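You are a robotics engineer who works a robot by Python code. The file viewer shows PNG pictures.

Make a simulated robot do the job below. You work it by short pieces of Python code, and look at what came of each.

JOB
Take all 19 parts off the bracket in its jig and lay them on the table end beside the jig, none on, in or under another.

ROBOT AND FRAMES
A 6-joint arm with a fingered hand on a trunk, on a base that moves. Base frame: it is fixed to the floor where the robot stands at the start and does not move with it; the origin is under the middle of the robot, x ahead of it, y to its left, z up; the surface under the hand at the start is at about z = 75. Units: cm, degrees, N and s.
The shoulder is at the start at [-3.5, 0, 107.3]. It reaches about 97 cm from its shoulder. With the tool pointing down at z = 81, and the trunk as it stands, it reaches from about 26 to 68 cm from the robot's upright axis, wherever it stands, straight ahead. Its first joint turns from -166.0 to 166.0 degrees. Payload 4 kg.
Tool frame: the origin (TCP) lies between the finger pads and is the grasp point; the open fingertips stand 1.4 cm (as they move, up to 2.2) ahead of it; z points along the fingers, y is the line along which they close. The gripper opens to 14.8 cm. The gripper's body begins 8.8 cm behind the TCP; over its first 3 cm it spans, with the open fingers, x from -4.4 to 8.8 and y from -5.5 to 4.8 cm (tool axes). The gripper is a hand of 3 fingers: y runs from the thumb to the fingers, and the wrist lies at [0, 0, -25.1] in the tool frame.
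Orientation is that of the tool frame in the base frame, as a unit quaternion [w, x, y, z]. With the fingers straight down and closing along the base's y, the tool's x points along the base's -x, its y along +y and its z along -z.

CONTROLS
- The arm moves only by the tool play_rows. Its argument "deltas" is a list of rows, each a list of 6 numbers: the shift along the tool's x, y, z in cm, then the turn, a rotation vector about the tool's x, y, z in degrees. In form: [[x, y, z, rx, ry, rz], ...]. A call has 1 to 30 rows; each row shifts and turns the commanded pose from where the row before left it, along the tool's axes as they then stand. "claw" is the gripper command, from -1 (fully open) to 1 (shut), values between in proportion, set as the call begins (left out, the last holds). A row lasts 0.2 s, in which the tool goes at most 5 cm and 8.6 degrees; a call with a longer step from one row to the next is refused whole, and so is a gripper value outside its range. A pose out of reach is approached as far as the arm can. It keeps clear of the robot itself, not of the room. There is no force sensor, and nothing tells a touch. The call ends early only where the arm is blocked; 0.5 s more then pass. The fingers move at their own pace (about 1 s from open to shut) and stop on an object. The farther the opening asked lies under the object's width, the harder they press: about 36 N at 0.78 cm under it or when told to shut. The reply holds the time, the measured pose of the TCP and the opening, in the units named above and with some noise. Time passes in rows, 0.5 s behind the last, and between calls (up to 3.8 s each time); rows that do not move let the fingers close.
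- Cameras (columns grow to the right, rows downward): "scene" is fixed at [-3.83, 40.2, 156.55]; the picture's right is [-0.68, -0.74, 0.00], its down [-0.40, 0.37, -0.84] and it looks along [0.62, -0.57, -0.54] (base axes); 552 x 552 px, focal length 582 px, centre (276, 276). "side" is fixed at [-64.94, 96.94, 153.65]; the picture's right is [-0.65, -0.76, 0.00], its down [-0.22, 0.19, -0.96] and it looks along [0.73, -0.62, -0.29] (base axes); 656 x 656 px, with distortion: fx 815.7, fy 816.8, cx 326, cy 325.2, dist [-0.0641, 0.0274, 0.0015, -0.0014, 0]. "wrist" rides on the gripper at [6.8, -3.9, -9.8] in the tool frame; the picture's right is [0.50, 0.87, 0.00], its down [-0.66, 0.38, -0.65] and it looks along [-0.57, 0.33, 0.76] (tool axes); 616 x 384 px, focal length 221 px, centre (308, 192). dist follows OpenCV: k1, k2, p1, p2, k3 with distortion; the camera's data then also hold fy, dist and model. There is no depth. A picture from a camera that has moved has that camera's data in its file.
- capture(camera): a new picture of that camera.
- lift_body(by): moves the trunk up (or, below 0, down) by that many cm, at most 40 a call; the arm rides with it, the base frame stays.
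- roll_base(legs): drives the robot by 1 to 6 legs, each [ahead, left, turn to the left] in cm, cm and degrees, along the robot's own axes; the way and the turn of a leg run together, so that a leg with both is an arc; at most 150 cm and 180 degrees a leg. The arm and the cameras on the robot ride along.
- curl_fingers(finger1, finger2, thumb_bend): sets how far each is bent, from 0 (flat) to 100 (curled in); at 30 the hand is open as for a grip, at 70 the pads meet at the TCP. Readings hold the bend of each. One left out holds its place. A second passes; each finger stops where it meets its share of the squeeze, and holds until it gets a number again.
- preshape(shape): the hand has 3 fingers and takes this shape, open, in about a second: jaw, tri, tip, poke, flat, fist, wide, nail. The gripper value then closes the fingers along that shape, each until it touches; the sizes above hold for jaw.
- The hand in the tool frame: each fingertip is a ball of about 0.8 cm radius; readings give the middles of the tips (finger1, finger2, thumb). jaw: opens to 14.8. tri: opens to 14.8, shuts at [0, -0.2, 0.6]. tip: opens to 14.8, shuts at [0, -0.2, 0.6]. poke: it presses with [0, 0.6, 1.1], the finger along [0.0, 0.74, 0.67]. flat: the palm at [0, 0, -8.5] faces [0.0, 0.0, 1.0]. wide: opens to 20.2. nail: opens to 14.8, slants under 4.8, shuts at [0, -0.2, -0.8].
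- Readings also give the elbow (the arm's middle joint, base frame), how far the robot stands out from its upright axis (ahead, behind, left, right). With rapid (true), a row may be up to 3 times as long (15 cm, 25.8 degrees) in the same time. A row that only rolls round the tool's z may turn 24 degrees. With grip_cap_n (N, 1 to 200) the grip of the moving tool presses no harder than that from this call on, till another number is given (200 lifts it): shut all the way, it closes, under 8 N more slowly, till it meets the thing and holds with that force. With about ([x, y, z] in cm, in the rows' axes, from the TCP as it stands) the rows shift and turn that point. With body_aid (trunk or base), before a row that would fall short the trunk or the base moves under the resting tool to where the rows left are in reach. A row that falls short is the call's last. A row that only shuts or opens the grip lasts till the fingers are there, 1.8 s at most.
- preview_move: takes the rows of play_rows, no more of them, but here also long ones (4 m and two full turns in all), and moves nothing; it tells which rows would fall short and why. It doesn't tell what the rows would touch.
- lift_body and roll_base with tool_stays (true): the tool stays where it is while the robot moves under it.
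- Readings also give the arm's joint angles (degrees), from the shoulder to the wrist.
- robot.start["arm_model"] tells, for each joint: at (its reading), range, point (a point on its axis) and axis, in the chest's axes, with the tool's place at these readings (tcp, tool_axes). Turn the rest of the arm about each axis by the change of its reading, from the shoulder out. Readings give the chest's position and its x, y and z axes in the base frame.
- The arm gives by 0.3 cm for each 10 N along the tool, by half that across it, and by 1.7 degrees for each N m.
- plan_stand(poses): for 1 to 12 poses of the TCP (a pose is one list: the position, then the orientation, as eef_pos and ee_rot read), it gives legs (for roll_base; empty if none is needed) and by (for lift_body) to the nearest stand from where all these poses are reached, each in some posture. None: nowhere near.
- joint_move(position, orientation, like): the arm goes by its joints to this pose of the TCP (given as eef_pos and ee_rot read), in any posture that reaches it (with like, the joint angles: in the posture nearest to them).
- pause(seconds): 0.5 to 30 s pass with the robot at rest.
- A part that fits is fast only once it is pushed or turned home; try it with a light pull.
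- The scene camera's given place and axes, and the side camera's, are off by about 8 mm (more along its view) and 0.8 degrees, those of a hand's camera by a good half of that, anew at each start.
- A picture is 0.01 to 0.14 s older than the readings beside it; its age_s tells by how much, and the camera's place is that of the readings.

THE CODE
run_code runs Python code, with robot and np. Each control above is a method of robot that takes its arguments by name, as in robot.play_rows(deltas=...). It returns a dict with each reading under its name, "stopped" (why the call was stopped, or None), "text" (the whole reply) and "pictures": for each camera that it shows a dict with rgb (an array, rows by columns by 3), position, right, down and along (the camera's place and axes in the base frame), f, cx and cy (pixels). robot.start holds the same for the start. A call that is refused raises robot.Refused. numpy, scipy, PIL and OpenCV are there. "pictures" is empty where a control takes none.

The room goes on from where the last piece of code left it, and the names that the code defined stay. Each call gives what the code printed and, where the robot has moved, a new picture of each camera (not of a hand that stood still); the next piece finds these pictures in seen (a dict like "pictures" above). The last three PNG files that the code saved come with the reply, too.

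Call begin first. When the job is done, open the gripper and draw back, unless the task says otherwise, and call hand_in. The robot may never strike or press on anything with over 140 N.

Request:
begin()

```text
The code runs in /workdir/runs/start0.
t: 0.0
eef_pos: [39.16, -13.18, 105.3]
ee_rot: [0.0, 0.0, 1.0, 0.0]
gripper_width: 14.81
shape: jaw
bend: [30.0, 30.0, 30.0]
fingertips: [[7.14, 4.04, 0.57], [-7.08, 4.11, 0.59], [0.0, -8.17, 0.67]]
joint angles: [19.1, 3.9, 0.0, 104.2, 3.5, 62.7, -110.5]
elbow: [8.67, -2.15, 142.69]
trunk travel left (down, up): [-22.5, 9.2]
robot x, y, heading: [0.19, -0.16, 0.3]
stands out: [47.4, 30.2, 35.5, 26.0]
chest position: [-6.5, -0.05, 107.87]
chest axes: [[0.9857, 0.0, -0.1686], [0.0, 1.0, 0.0], [0.1686, 0.0, 0.9857]]
at 0 s; pictures: scene, wrist, side
```

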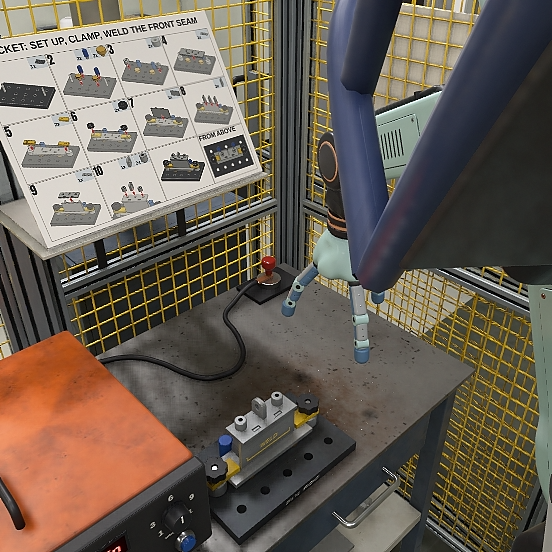

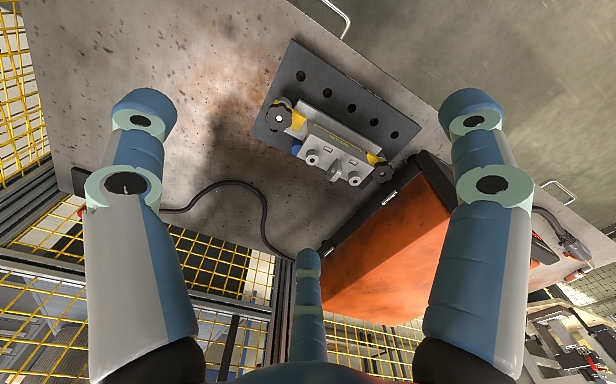

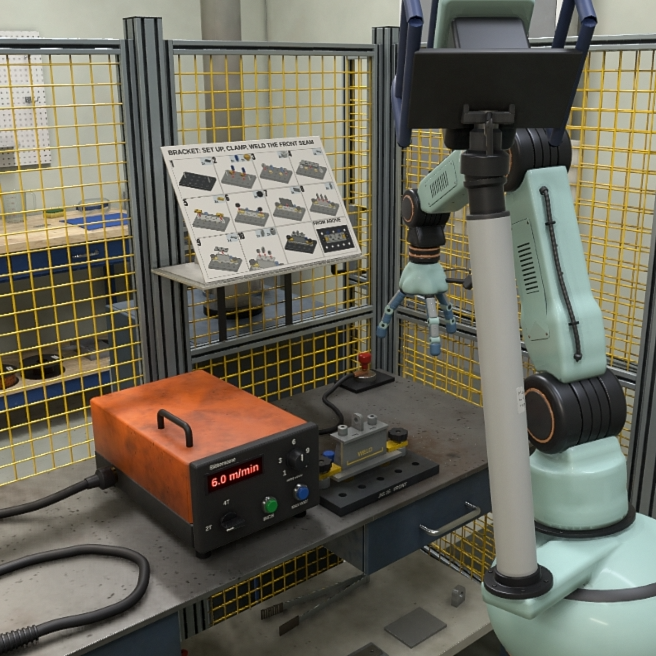

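```python
from PIL import Image
import cv2, json
print(robot.start.keys())
print(robot.start['arm_model'])
P=robot.start['pictures']
for k,v in P.items():
    print(k,{a:(b if a!='rgb' else b.shape) for a,b in v.items()})
def crop(p,box,s,name):
    im=Image.fromarray(p['rgb'] if isinstance(p,dict) else p).crop(box)
    im=im.resize((int(im.width*s),int(im.height*s)),Image.LANCZOS); im.save(name)
crop(P['scene'],(0,0,280,260),4,'a.png')
crop(P['scene'],(180,370,380,552),5,'b.png')
crop(P['wrist'],(230,30,430,210),5,'c.png')
```

```text
dict_keys(['stopped', 'text', 't', 'eef_pos', 'ee_rot', 'gripper_width', 'shape', 'bend', 'fingertips', 'joint angles', 'elbow', 'trunk travel left (down, up)', 'robot x, y, heading', 'stands out', 'chest position', 'chest axes', 'pictures', 'arm_model'])
{'at': [19.1, 3.89, 0.0, 104.23, 3.55, 62.75, -110.49], 'range': [[-164.0, 164.0], [-84.0, 118.0], [0.0, 0.0], [2.0, 147.0], [-164.0, 164.0], [-115.0, 115.0], [-172.0, 172.0]], 'point': [[3.0, 0.0, -16.75], [3.0, 0.0, 0.0], [3.72, -0.25, 11.21], [8.98, -2.07, 37.1], [20.03, -5.9, 37.27], [41.14, -13.21, 29.96], [42.32, -13.21, 23.06]], 'axis': [[0.0, 0.0, -1.0], [0.3272, 0.945, 0.0], [0.0, 0.0, 0.0], [0.3272, 0.945, 0.0], [0.8981, -0.311, -0.311], [0.3448, 0.9368, 0.0588], [0.1685, -0.0001, -0.9857]], 'slides': [False, False, False, False, False, False, False], 'tcp': [45.36, -13.21, 5.25], 'tool_axes': [[-0.9857, -0.0003, -0.1685], [-0.0002, 1.0, -0.0002], [0.1685, -0.0001, -0.9857]]}
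scene {'position': array([ -3.83,  40.2 , 156.55]), 'right': array([-0.6773, -0.7357,  0.    ]), 'down': array([-0.3975,  0.366 , -0.8415]), 'along': array([ 0.619 , -0.57  , -0.5403]), 'f': 581.9, 'cx': 276.0, 'cy': 276.0, 'age_s': 0.043, 'rgb': (552, 552, 3)}
wrist {'position': array([ 32.3 , -17.18, 115.11]), 'right': array([-5.015e-01,  8.652e-01,  7.000e-04]), 'down': array([0.6548, 0.3791, 0.6538]), 'along': array([ 0.5655,  0.3284, -0.7567]), 'f': 221.4, 'cx': 308.0, 'cy': 192.0, 'age_s': 0.027, 'rgb': (384, 616, 3)}
side {'position': array([-64.94,  96.94, 153.65]), 'right': array([-0.646 , -0.7633,  0.    ]), 'down': array([-0.2204,  0.1865, -0.9574]), 'along': array([ 0.7308, -0.6185, -0.2887]), 'f': 815.7, 'cx': 326.0, 'cy': 325.2, 'fy': 816.8, 'dist': array([-0.0641,  0.0274,  0.0015, -0.0014,  0.    ]), 'model': 'radial', 'age_s': 0.065, 'rgb': (656, 656, 3)}
at 0 s; pictures: a.png, b.png, c.png
```

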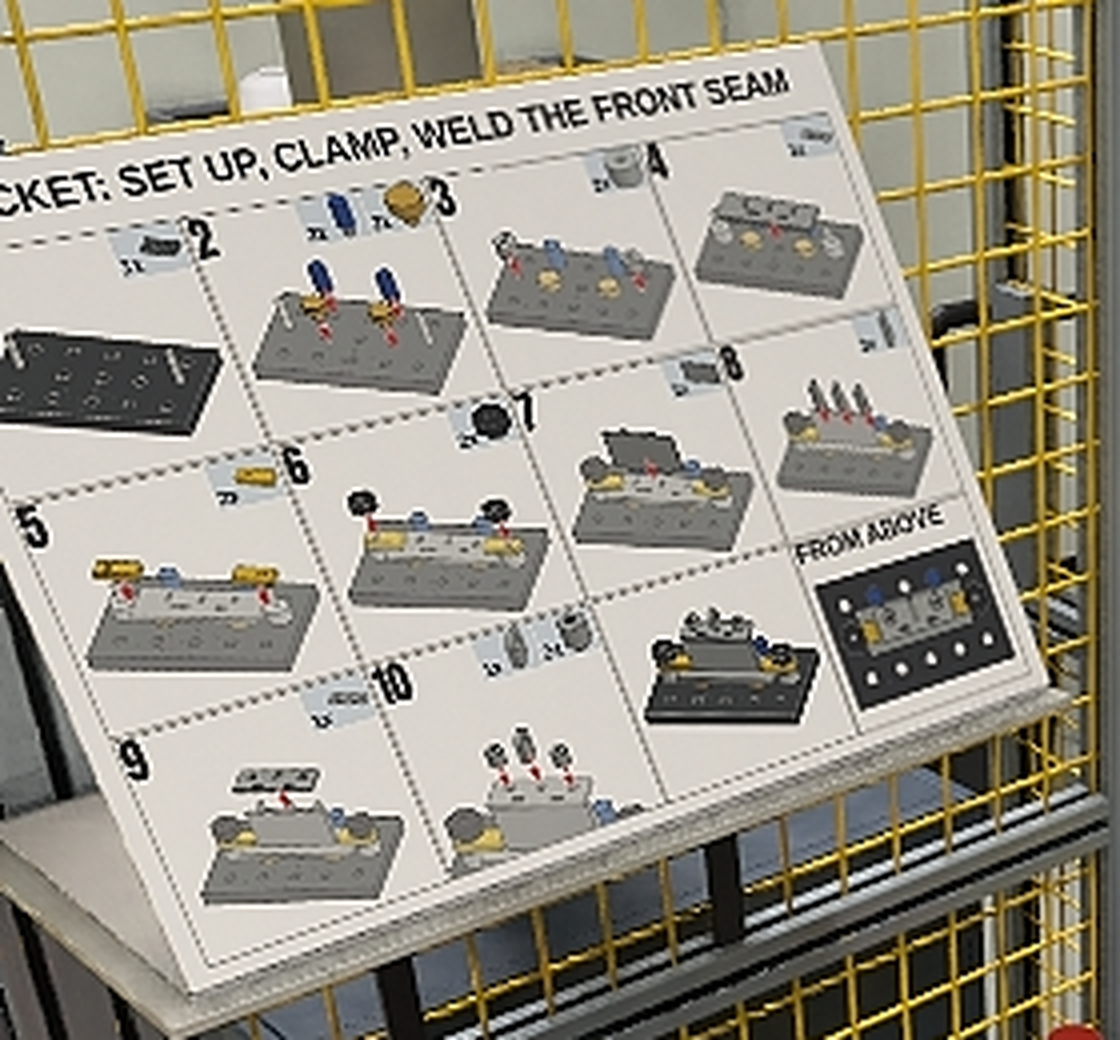

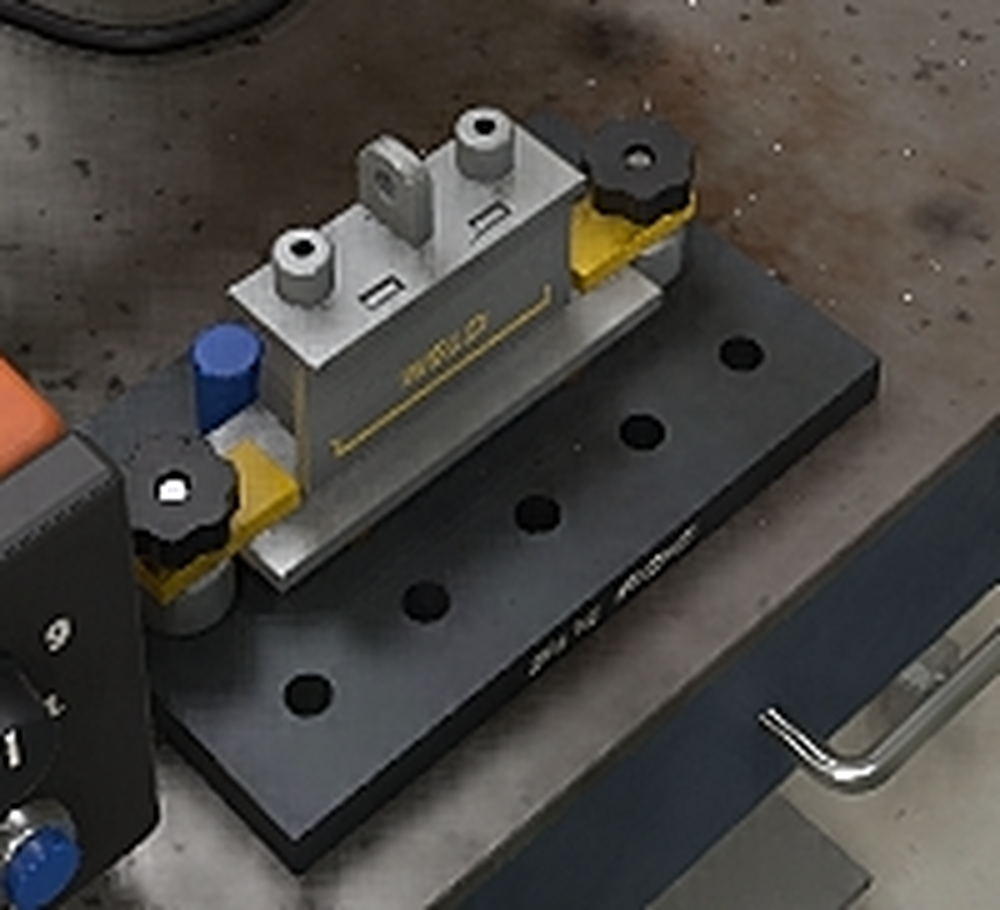

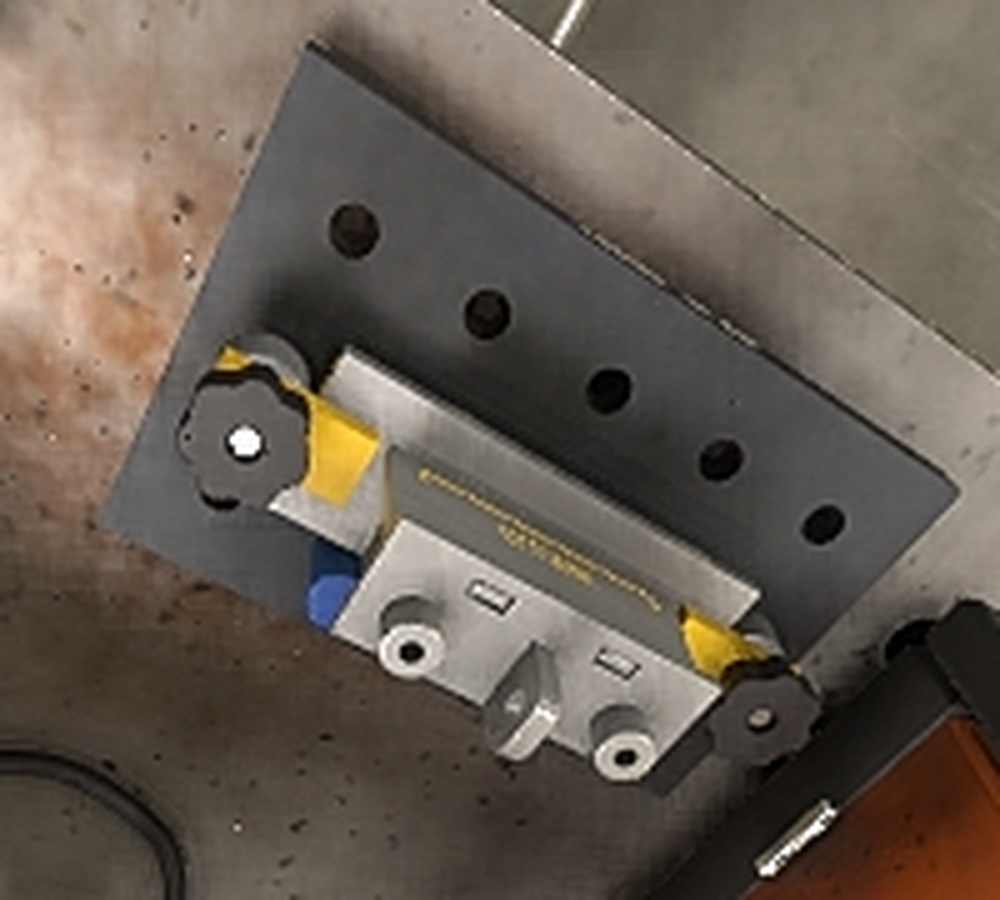

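```python
from scipy.spatial.transform import Rotation as Rot
np.set_printoptions(precision=2,suppress=True,linewidth=150)
def ray(p,u,v):
    if 'dist' in p and p.get('dist') is not None:
        K=np.array([[p['f'],0,p['cx']],[0,p.get('fy',p['f']),p['cy']],[0,0,1]])
        x,y=cv2.undistortPoints(np.array([[[u,v]]],float),K,np.array(p['dist'],float))[0,0]
    else:
        x=(u-p['cx'])/p['f']; y=(v-p['cy'])/p['f']
    d=np.array(p['along'])+x*np.array(p['right'])+y*np.array(p['down'])
    return np.array(p['position'],float),d/np.linalg.norm(d)
def onz(p,u,v,z):
    o,d=ray(p,u,v); return o+d*(z-o[2])/d[2]
def tri(obs):
    A=np.zeros((3,3));b=np.zeros(3);rs=[]
    for p,u,v in obs:
        o,d=ray(p,u,v);M=np.eye(3)-np.outer(d,d);A+=M;b+=M@o;rs.append((o,M))
    X=np.linalg.solve(A,b)
    return X,np.array([np.linalg.norm(M@(X-o)) for o,M in rs])
def proj(p,X):
    X=np.atleast_2d(X)-np.array(p['position'])
    z=X@np.array(p['along']);x=X@np.array(p['right'])/z;y=X@np.array(p['down'])/z
    if p.get('dist') is not None:
        k1,k2,p1,p2,k3=p['dist'];r2=x*x+y*y;g=1+k1*r2+k2*r2*r2+k3*r2**3
        x,y=x*g+2*p1*x*y+p2*(r2+2*x*x),y*g+p1*(r2+2*y*y)+2*p2*x*y
    return np.stack([p['cx']+p['f']*x,p['cy']+p.get('fy',p['f'])*y],1)
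S=P['scene'];W=P['wrist']
def sb(x,y):return (S,180+x/5,370+y/5)
def wc(x,y):return (W,230+x/5,30+y/5)
pts={'bossR':[sb(485,127),wc(411,652)],'bossL':[sb(303,248),wc(624,757)],'knobR':[sb(638,157),wc(245,441)],'knobL':[sb(173,490),wc(762,718)],
'jigFR':[sb(878,358),wc(310,45)],'jigFL':[sb(297,838),wc(958,490)],'h1':[sb(741,353),wc(354,231)],'h5':[sb(308,694),wc(824,524)],'topFR':[sb(586,180),wc(402,520)],'topFL':[sb(313,366),wc(720,688)],
'baseFR':[sb(661,290),wc(347,351)],'baseFL':[sb(281,579),wc(759,595)]}
for k,o in pts.items(): print(k,*tri(o))
for n,(u,v) in {'tableFR':(475,369),'tableBR':(283,263),'cable':(243,350),'cable2':(215,378),'cable3':(225,315),'plug':(262,303),'weldfoot':(210,537)}.items(): print(n,onz(S,u,v,75))
crop(P['side'],(280,330,500,530),5,'a.png')
```

```text
bossR [47.6  -7.68 87.66] [0.32 0.32]
bossL [47.59  0.17 87.62] [0.31 0.31]
knobR [ 46.45 -14.1   82.76] [0.43 0.43]
knobL [46.39  6.59 82.55] [0.32 0.32]
jigFR [ 37.24 -16.85  78.27] [0.44 0.44]
jigFL [37.31  9.28 77.63] [0.32 0.32]
h1 [ 40.73 -13.58  78.08] [0.38 0.38]
h5 [40.7   6.   77.76] [0.36 0.36]
topFR [44.75 -9.62 86.08] [0.28 0.28]
topFL [44.75  2.12 86.03] [0.37 0.37]
baseFR [ 43.44 -12.31  79.89] [0.4 0.4]
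baseFL [43.48  4.81 79.57] [0.28 0.28]
tableFR [ 35.31 -52.02  75.  ]
tableBR [ 93.08 -51.6   75.  ]
cable [ 72.62 -20.49  75.  ]
cable2 [ 69.72 -10.63  75.  ]
cable3 [ 85.24 -25.54  75.  ]
plug [ 83.   -35.15  75.  ]
weldfoot [42.16 11.55 75.  ]
at 0 s; pictures: a.png
```

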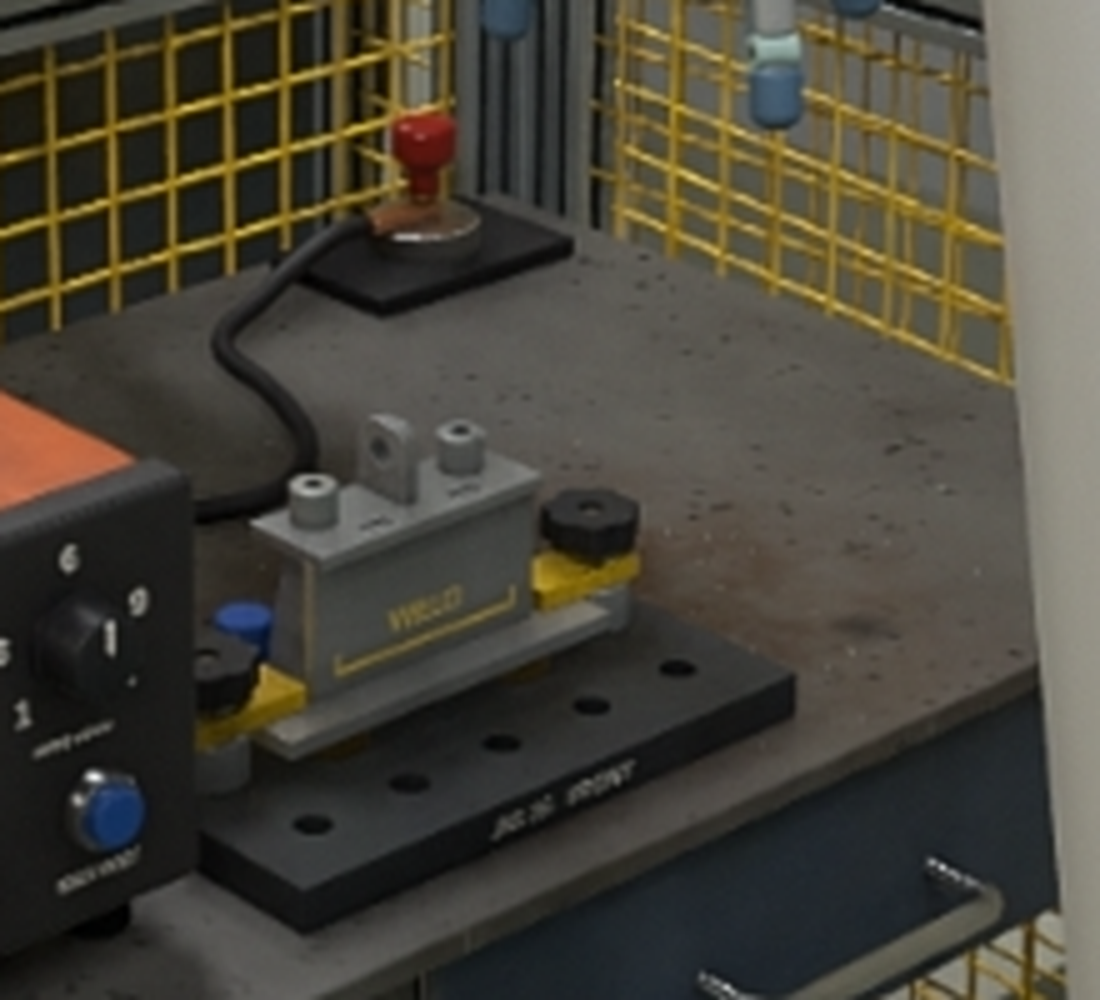

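```python
R0=np.diag([-1.,1,-1])
def Rz(a): return Rot.from_euler('z',a,degrees=True).as_matrix()
def RY(yaw): return Rz(yaw)@R0
def q2R(q): return Rot.from_quat([q[1],q[2],q[3],q[0]]).as_matrix()
def R2q(R):
    q=Rot.from_matrix(R).as_quat(); return [q[3],q[0],q[1],q[2]]
class St: pass
st=St(); st.r=robot.start; st.p=np.array(robot.start['eef_pos'],float); st.R=R0.copy()
Z6=[0,0,0,0,0,0]
for c in [-0.5,0,0.25,0.5,0.6,0.7,0.8,0.9,1.0]:
    r=robot.play_rows(deltas=[Z6]*2,claw=c)
    print(c,r['gripper_width'],r['bend'],r['fingertips'],r['eef_pos'])
print(r['text'])
print(r['pictures'].keys())
```

```text
-0.5 10.56 [41.0, 41.0, 42.0] [[5.32, 3.06, 0.62], [-5.28, 2.98, 0.64], [0.03, -6.26, 0.59]] [39.16, -13.18, 105.3]
0 7.46 [50.0, 50.0, 50.0] [[3.93, 2.21, 0.58], [-3.93, 2.21, 0.56], [0.04, -4.51, 0.63]] [39.16, -13.18, 105.3]
0.25 5.44 [55.0, 55.0, 56.0] [[3.07, 1.7, 0.64], [-3.1, 1.75, 0.57], [0.02, -3.45, 0.56]] [39.16, -13.18, 105.3]
0.5 3.83 [60.0, 60.0, 60.0] [[2.32, 1.3, 0.61], [-2.31, 1.26, 0.63], [-0.03, -2.61, 0.55]] [39.16, -13.18, 105.3]
0.6 2.79 [62.0, 62.0, 63.0] [[1.89, 1.14, 0.51], [-1.99, 1.26, 0.62], [0.06, -2.17, 0.63]] [39.16, -13.18, 105.3]
0.7 2.2 [65.0, 65.0, 64.0] [[1.5, 0.88, 0.58], [-1.52, 0.93, 0.67], [-0.01, -1.87, 0.58]] [39.16, -13.18, 105.3]
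0.8 1.52 [66.0, 66.0, 66.0] [[1.33, 0.69, 0.64], [-1.32, 0.69, 0.61], [0.0, -1.51, 0.55]] [39.16, -13.18, 105.3]
0.9 0.66 [70.0, 70.0, 68.0] [[0.85, 0.4, 0.5], [-0.8, 0.4, 0.55], [-0.04, -0.94, 0.45]] [39.16, -13.18, 105.3]
1.0 0.0 [71.0, 71.0, 70.0] [[0.48, 0.28, 0.58], [-0.48, 0.26, 0.55], [0.09, -0.46, 0.53]] [39.16, -13.18, 105.3]
t: 11.4
eef_pos: [39.16, -13.18, 105.3]
ee_rot: [0.0, 0.0, 1.0, 0.0]
gripper_width: 0.0
shape: jaw
bend: [71.0, 71.0, 70.0]
fingertips: [[0.48, 0.28, 0.58], [-0.48, 0.26, 0.55], [0.09, -0.46, 0.53]]
joint angles: [19.1, 3.9, 0.0, 104.2, 3.5, 62.7, -110.5]
elbow: [8.67, -2.15, 142.69]
joints allow a turn about the tool's z of: [280.0, -60.0]
trunk travel left (down, up): [-22.5, 9.2]
robot x, y, heading: [0.19, -0.16, 0.3]
stands out: [44.5, 30.2, 35.5, 26.0]
chest position: [-6.5, -0.05, 107.87]
chest axes: [[0.9857, 0.0, -0.1686], [0.0, 1.0, 0.0], [0.1686, 0.0, 0.9857]]
dict_keys([])
at 11 s; pictures: scene, wrist, side
```

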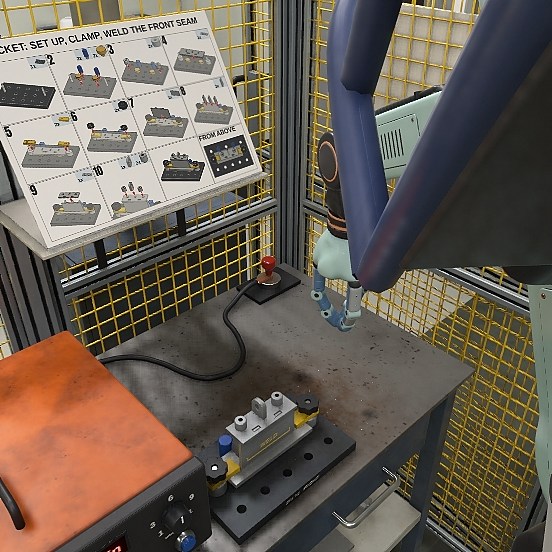

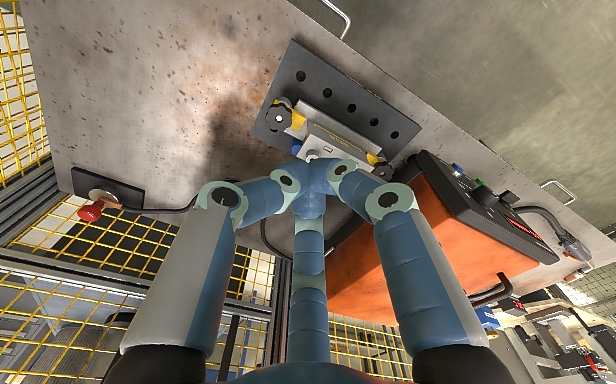

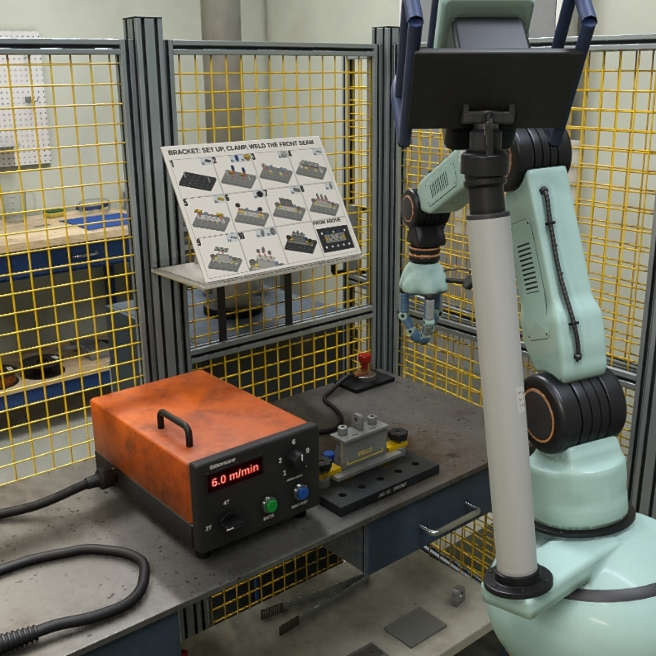

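```python
def cap(c='wrist'):
    return robot.capture(camera=c)['pictures'][c]
ims=[]
H={}
for sh in ['jaw','nail']:
    r=robot.preshape(shape=sh)
    for c in [-1,0,0.4,0.6,0.8,1.0]:
        r=robot.play_rows(deltas=[Z6]*5,claw=c)
        print(sh,c,r['gripper_width'],r['bend'],r['fingertips'])
        H[(sh,c)]=(cap(),cap('side'),cap('scene'),r)
def grid(ims,n,name):
    h=max(i.shape[0] for i in ims);w=max(i.shape[1] for i in ims)
    G=np.zeros((h*((len(ims)+n-1)//n),w*n,3),np.uint8)
    for k,i in enumerate(ims): G[(k//n)*h:(k//n)*h+i.shape[0],(k%n)*w:(k%n)*w+i.shape[1]]=i
    Image.fromarray(G).save(name)
grid([H[(s,c)][0]['rgb'] for c in [0,0.4,0.6,0.8] for s in ['jaw','nail']],2,'a.png')
def cr(p,box,s):
    im=Image.fromarray(p['rgb'] if isinstance(p,dict) else p).crop(tuple(int(b) for b in box))
    return np.array(im.resize((int(im.width*s),int(im.height*s)),Image.LANCZOS))
grid([cr(H[(s,c)][1],(385,250,465,365),4) for s in ['jaw','nail'] for c in [0,0.4,0.6,0.8]],4,'b.png')
r=robot.preshape(shape='jaw')
```

```text
jaw -1 14.82 [30.0, 30.0, 30.0] [[7.13, 4.11, 0.61], [-7.08, 4.15, 0.63], [0.07, -8.16, 0.61]]
jaw 0 7.38 [50.0, 50.0, 50.0] [[3.8, 2.22, 0.63], [-3.78, 2.26, 0.62], [-0.08, -4.48, 0.54]]
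jaw 0.4 4.41 [58.0, 58.0, 58.0] [[2.62, 1.49, 0.44], [-2.64, 1.57, 0.45], [-0.01, -3.01, 0.63]]
jaw 0.6 2.96 [62.0, 62.0, 62.0] [[1.98, 1.18, 0.58], [-1.96, 1.19, 0.56], [0.01, -2.28, 0.66]]
jaw 0.8 1.4 [66.0, 66.0, 66.0] [[1.34, 0.77, 0.55], [-1.33, 0.82, 0.58], [-0.06, -1.59, 0.61]]
jaw 1.0 0.01 [71.0, 71.0, 70.0] [[0.44, 0.25, 0.53], [-0.51, 0.33, 0.55], [0.04, -0.58, 0.53]]
nail -1 14.66 [30.0, 30.0, 31.0] [[7.08, 4.09, 0.6], [-7.13, 4.14, 0.62], [-0.08, -8.15, 0.64]]
nail 0 7.39 [50.0, 50.0, 50.0] [[3.83, 2.21, 0.51], [-3.89, 2.27, 0.6], [0.0, -4.57, 0.67]]
nail 0.4 4.6 [62.0, 62.0, 51.0] [[2.59, 1.43, -0.86], [-2.61, 1.52, -0.84], [0.12, -3.11, -0.84]]
nail 0.6 2.92 [67.0, 67.0, 55.0] [[1.89, 1.28, -0.71], [-2.04, 1.17, -0.79], [0.0, -2.23, -0.81]]
nail 0.8 1.44 [71.0, 71.0, 59.0] [[1.3, 0.81, -0.79], [-1.32, 0.73, -0.8], [0.01, -1.47, -0.79]]
nail 1.0 0.0 [75.0, 76.0, 85.0] [[0.53, 0.28, -0.89], [-0.47, 0.24, -0.86], [-0.02, -0.64, -0.95]]
at 36 s; pictures: scene, wrist, side, a.png, b.png
```

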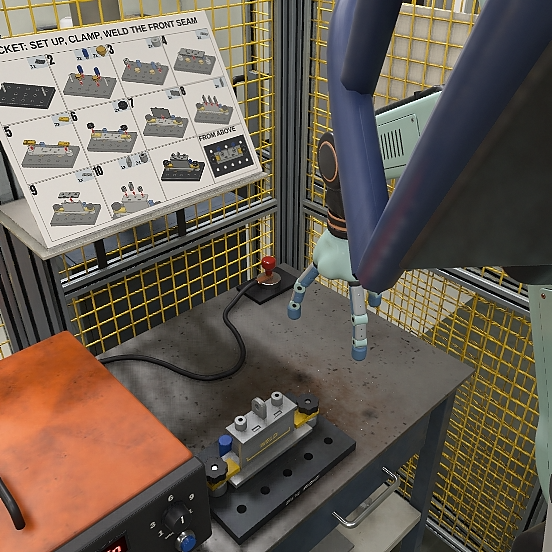

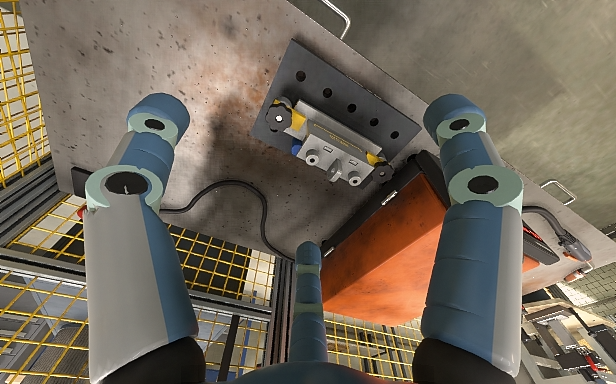

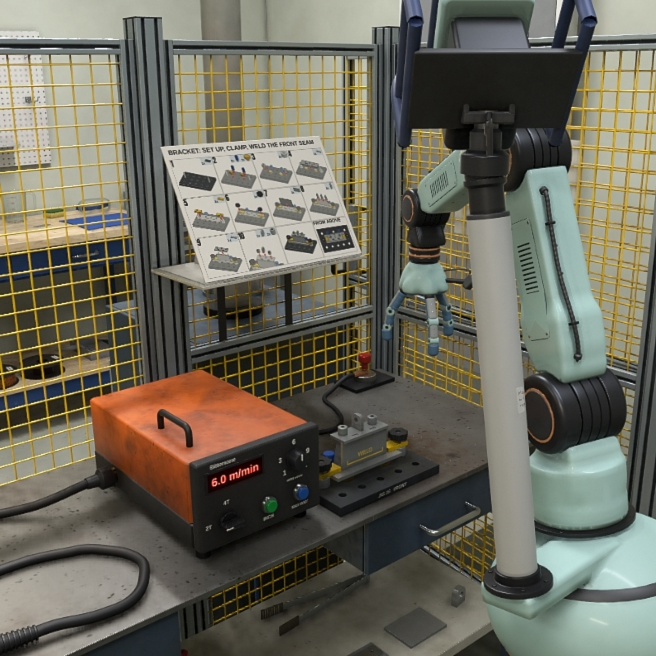

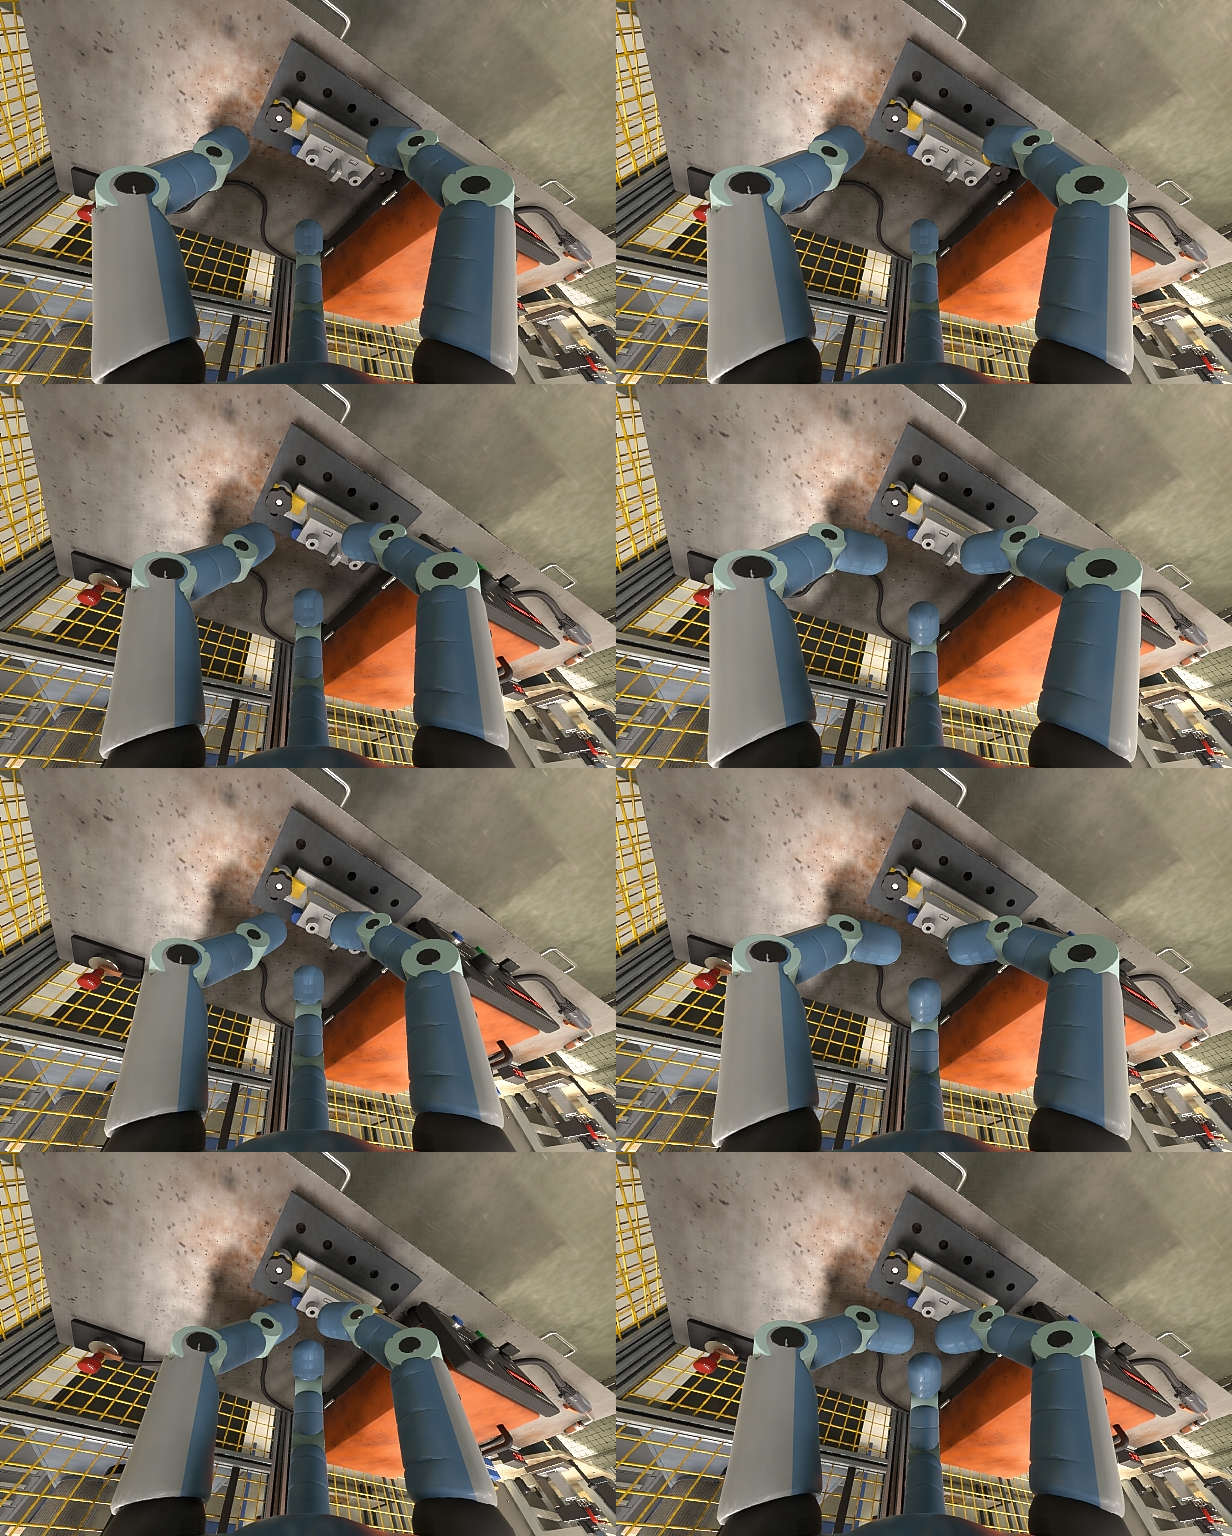

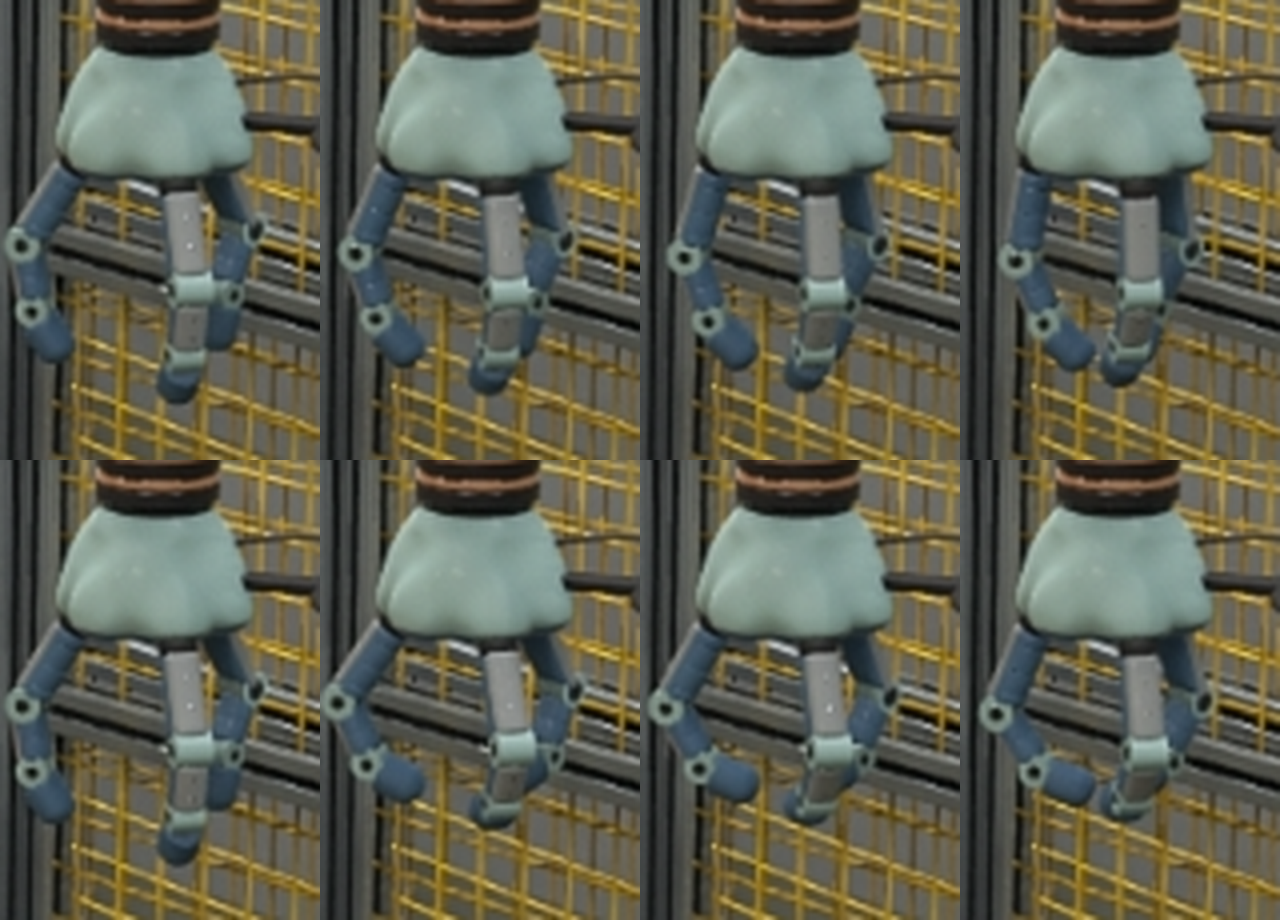

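```python
camT={'position':np.array([6.8,-3.9,-9.8]),'right':R0.T@W['right'],'down':R0.T@W['down'],'along':R0.T@W['along'],'f':W['f'],'cx':308,'cy':192}
camT['position']=R0.T@(W['position']-np.array(robot.start['eef_pos']))
print(camT)
for c,a,b in [(-1,(124,183),(140,121)),(0,(130,184),(213,151)),(.4,(167,185),(241,162)),(.6,(177,186),(253,166)),(.8,(196,187),(268,170))]:
    out=[]
    for uv in (a,b):
        o,d=ray(camT,*uv); out.append(o+d*(0.95-o[0])/d[0])
    print(c,out,np.linalg.norm(out[0]-out[1]))
def rows_to(p0,Rr0,p1,R1,step=3.0,astep=8.0,n=None):
    w=Rot.from_matrix(Rr0.T@R1).as_rotvec()
    N=n or max(1,int(np.ceil(max(np.linalg.norm(p1-p0)/step,np.degrees(np.linalg.norm(w))/astep)-1e-9)))
    rows=[];R=Rr0.copy();dp=(p1-p0)/N;dR=Rot.from_rotvec(w/N).as_matrix()
    for i in range(N):
        rows.append([float(x) for x in list(R.T@dp)+list(np.degrees(w/N))]);R=R@dR
    return rows
def upd(r):
    st.r=r;return r
def meas(): return np.array(st.r['eef_pos'],float),q2R(st.r['ee_rot'])
def yawof(R): 
    M=R@R0.T; return np.degrees(np.arctan2(M[1,0],M[0,0]))
def go(p=None,R=None,step=3.0,astep=8.0,claw=None,cap_n=None,quiet=False,hold=0,**kw):
    p=st.p.copy() if p is None else np.array(p,float)
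    if R is None: R=st.R
    elif np.isscalar(R): R=RY(R)
    rows=rows_to(st.p,st.R,p,R,step,astep)+[Z6]*hold
    if claw is not None: kw['claw']=claw
    if cap_n is not None: kw['grip_cap_n']=cap_n
    for i in range(0,len(rows),30):
        r=upd(robot.play_rows(deltas=rows[i:i+30],**kw))
        if r['stopped']:
            print('STOPPED',r['text']); st.p,st.R=meas(); raise RuntimeError('stopped')
    st.p=p;st.R=R.copy()
    mp,mR=meas()
    if not quiet: print('at',mp,'err',mp-p,'rot',np.degrees(Rot.from_matrix(mR@R.T).as_rotvec()),'w',r['gripper_width'],'j7',r['joint angles'][-1])
    return r
def rel(dx=0,dy=0,dz=0,**kw): return go(st.p+[dx,dy,dz],**kw)
def w2c(w): return float(np.clip(1-w/7.4,-1,1))
def grip(w=None,cap_n=None,n=2,quiet=False):
    kw={} if cap_n is None else {'grip_cap_n':cap_n}
    r=upd(robot.play_rows(deltas=[Z6]*n,claw=1.0 if w is None else w2c(w),**kw))
    if not quiet: print('grip',r['gripper_width'],r['fingertips'],r['eef_pos'])
    return r
V={}
def snap(name):
    r=robot.capture(camera='wrist'); p=dict(r['pictures']['wrist']); p['tp']=np.array(r['eef_pos'] if 'eef_pos' in r else st.r['eef_pos']); p['tR']=q2R(r['ee_rot'] if 'ee_rot' in r else st.r['ee_rot']); V[name]=p; return p
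grip(14.8)
snap('v0')
go([44,-8,101],0);snap('v1')
go([46,-10,101],-45);snap('v2')
go([46,-10,101],-100);snap('v3')
go([48,-10,101],-150);snap('v4')
grid([V[k]['rgb'] for k in ['v1','v2','v3','v4']],2,'a.png')
```

```text
{'position': array([ 6.86, -4.  , -9.81]), 'right': array([ 0.5 ,  0.87, -0.  ]), 'down': array([-0.65,  0.38, -0.65]), 'along': array([-0.57,  0.33,  0.76]), 'f': 221.4, 'cx': 308, 'cy': 192}
-1 [array([ 0.95, -6.51, -4.96]), array([ 0.95, -7.61, -2.05])] 3.1163923346656683
0 [array([ 0.95, -6.38, -4.93]), array([ 0.95, -5.01, -1.94])] 3.2848968820009663
0.4 [array([ 0.95, -5.6 , -4.49]), array([ 0.95, -3.86, -1.86])] 3.1581219568462098
0.6 [array([ 0.95, -5.36, -4.39]), array([ 0.95, -3.34, -1.78])] 3.302758737584158
0.8 [array([ 0.95, -4.87, -4.14]), array([ 0.95, -2.66, -1.59])] 3.3718930034355705
grip 14.7 [[7.05, 4.04, 0.51], [-7.17, 4.05, 0.57], [0.01, -8.21, 0.55]] [39.16, -13.18, 105.3]
at [ 44.11  -8.13 100.97] err [ 0.11 -0.13 -0.03] rot [-0.11  0.11  0.  ] w 14.74 j7 -101.3
at [ 46.03 -10.   101.  ] err [0.03 0.   0.  ] rot [ 0.13  0.32 -0.39] w 14.74 j7 -58.2
at [ 46.01 -10.01 100.99] err [ 0.01 -0.01 -0.01] rot [ 0.07 -0.09  0.02] w 14.74 j7 -3.6
at [ 48.   -10.05 101.08] err [ 0.   -0.05  0.08] rot [-0.06  0.22 -0.34] w 14.74 j7 47.5
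at 43 s; pictures: scene, wrist, side, a.png
```

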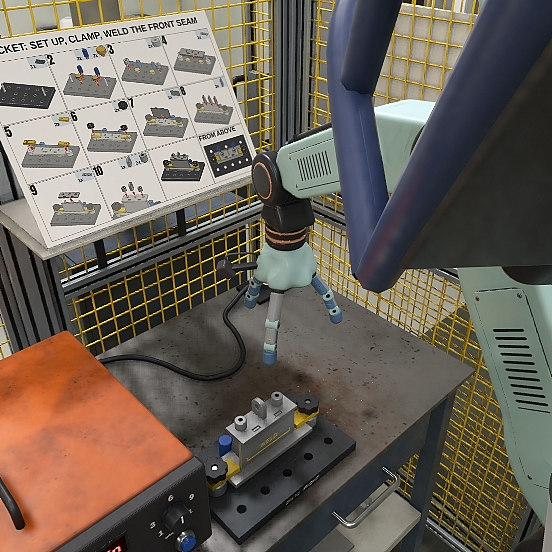

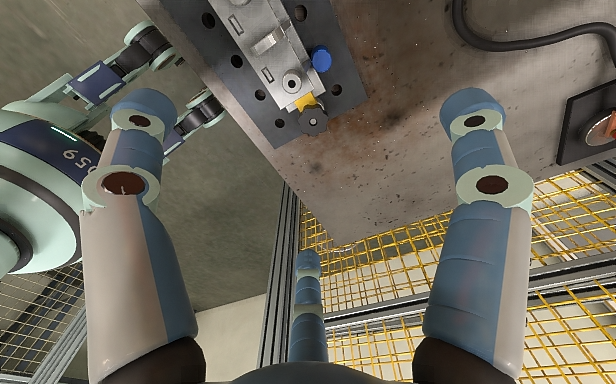

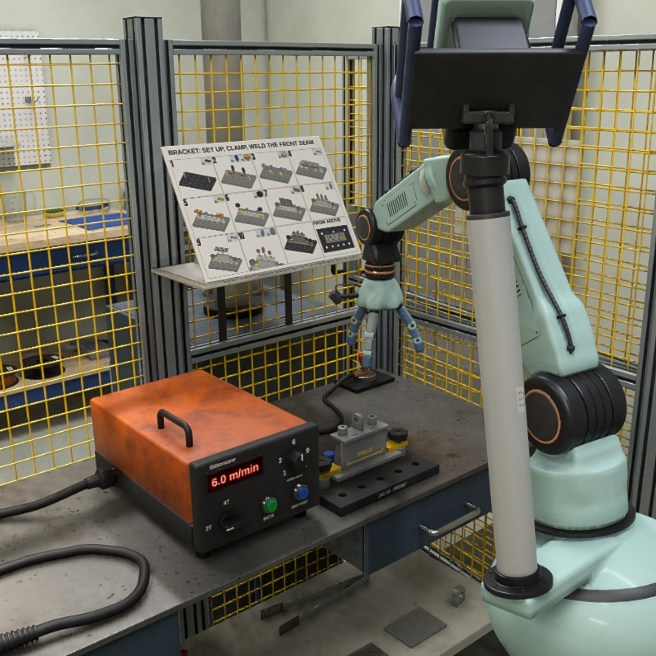

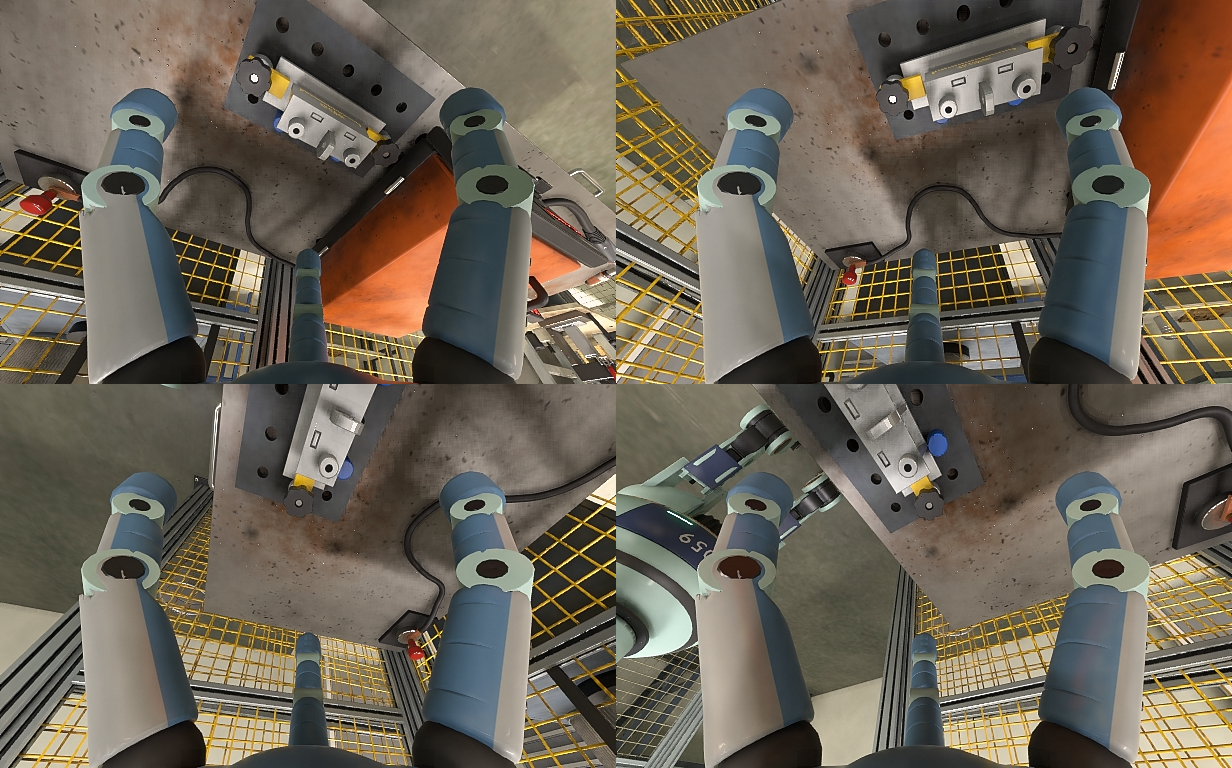

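```python
go([55,-6,97],-210,hold=1);snap('v5')
go([50,-4,95],-210,hold=1);snap('v6')
go([50,-4,95],-250,hold=1);snap('v7')
go([50,-3,95],-165,hold=1);snap('v8')
go([46,-1,96],-120,hold=1);snap('v9')
go([44,-4,95],-30,hold=1);snap('v10')
go([46,-7,95],30,hold=1);snap('v11')
grid([V[k]['rgb'] for k in ['v5','v6','v7','v8','v9','v10','v11']],2,'a.png')
```

```text
at [55.   -6.01 96.9 ] err [ 0.   -0.01 -0.1 ] rot [ 0.    0.   -0.13] w 14.74 j7 113.3
at [49.85 -3.87 95.07] err [-0.15  0.13  0.07] rot [ 0.08 -0.14 -0.02] w 14.74 j7 114.9
at [49.83 -3.87 95.08] err [-0.17  0.13  0.08] rot [ 0.09 -0.07 -0.05] w 14.74 j7 155.0
at [50.06 -2.89 95.08] err [0.06 0.11 0.08] rot [ 0.01 -0.11  0.17] w 14.74 j7 71.0
at [45.75 -0.91 95.98] err [-0.25  0.09 -0.02] rot [-0.2  -0.11  0.16] w 14.74 j7 28.6
at [43.86 -4.02 95.15] err [-0.14 -0.02  0.15] rot [ 0.19 -0.17  0.2 ] w 14.74 j7 -66.2
at [45.9  -7.01 94.93] err [-0.1  -0.01 -0.07] rot [0.22 0.06 0.02] w 14.74 j7 -130.1
at 56 s; pictures: scene, wrist, side, a.png
```

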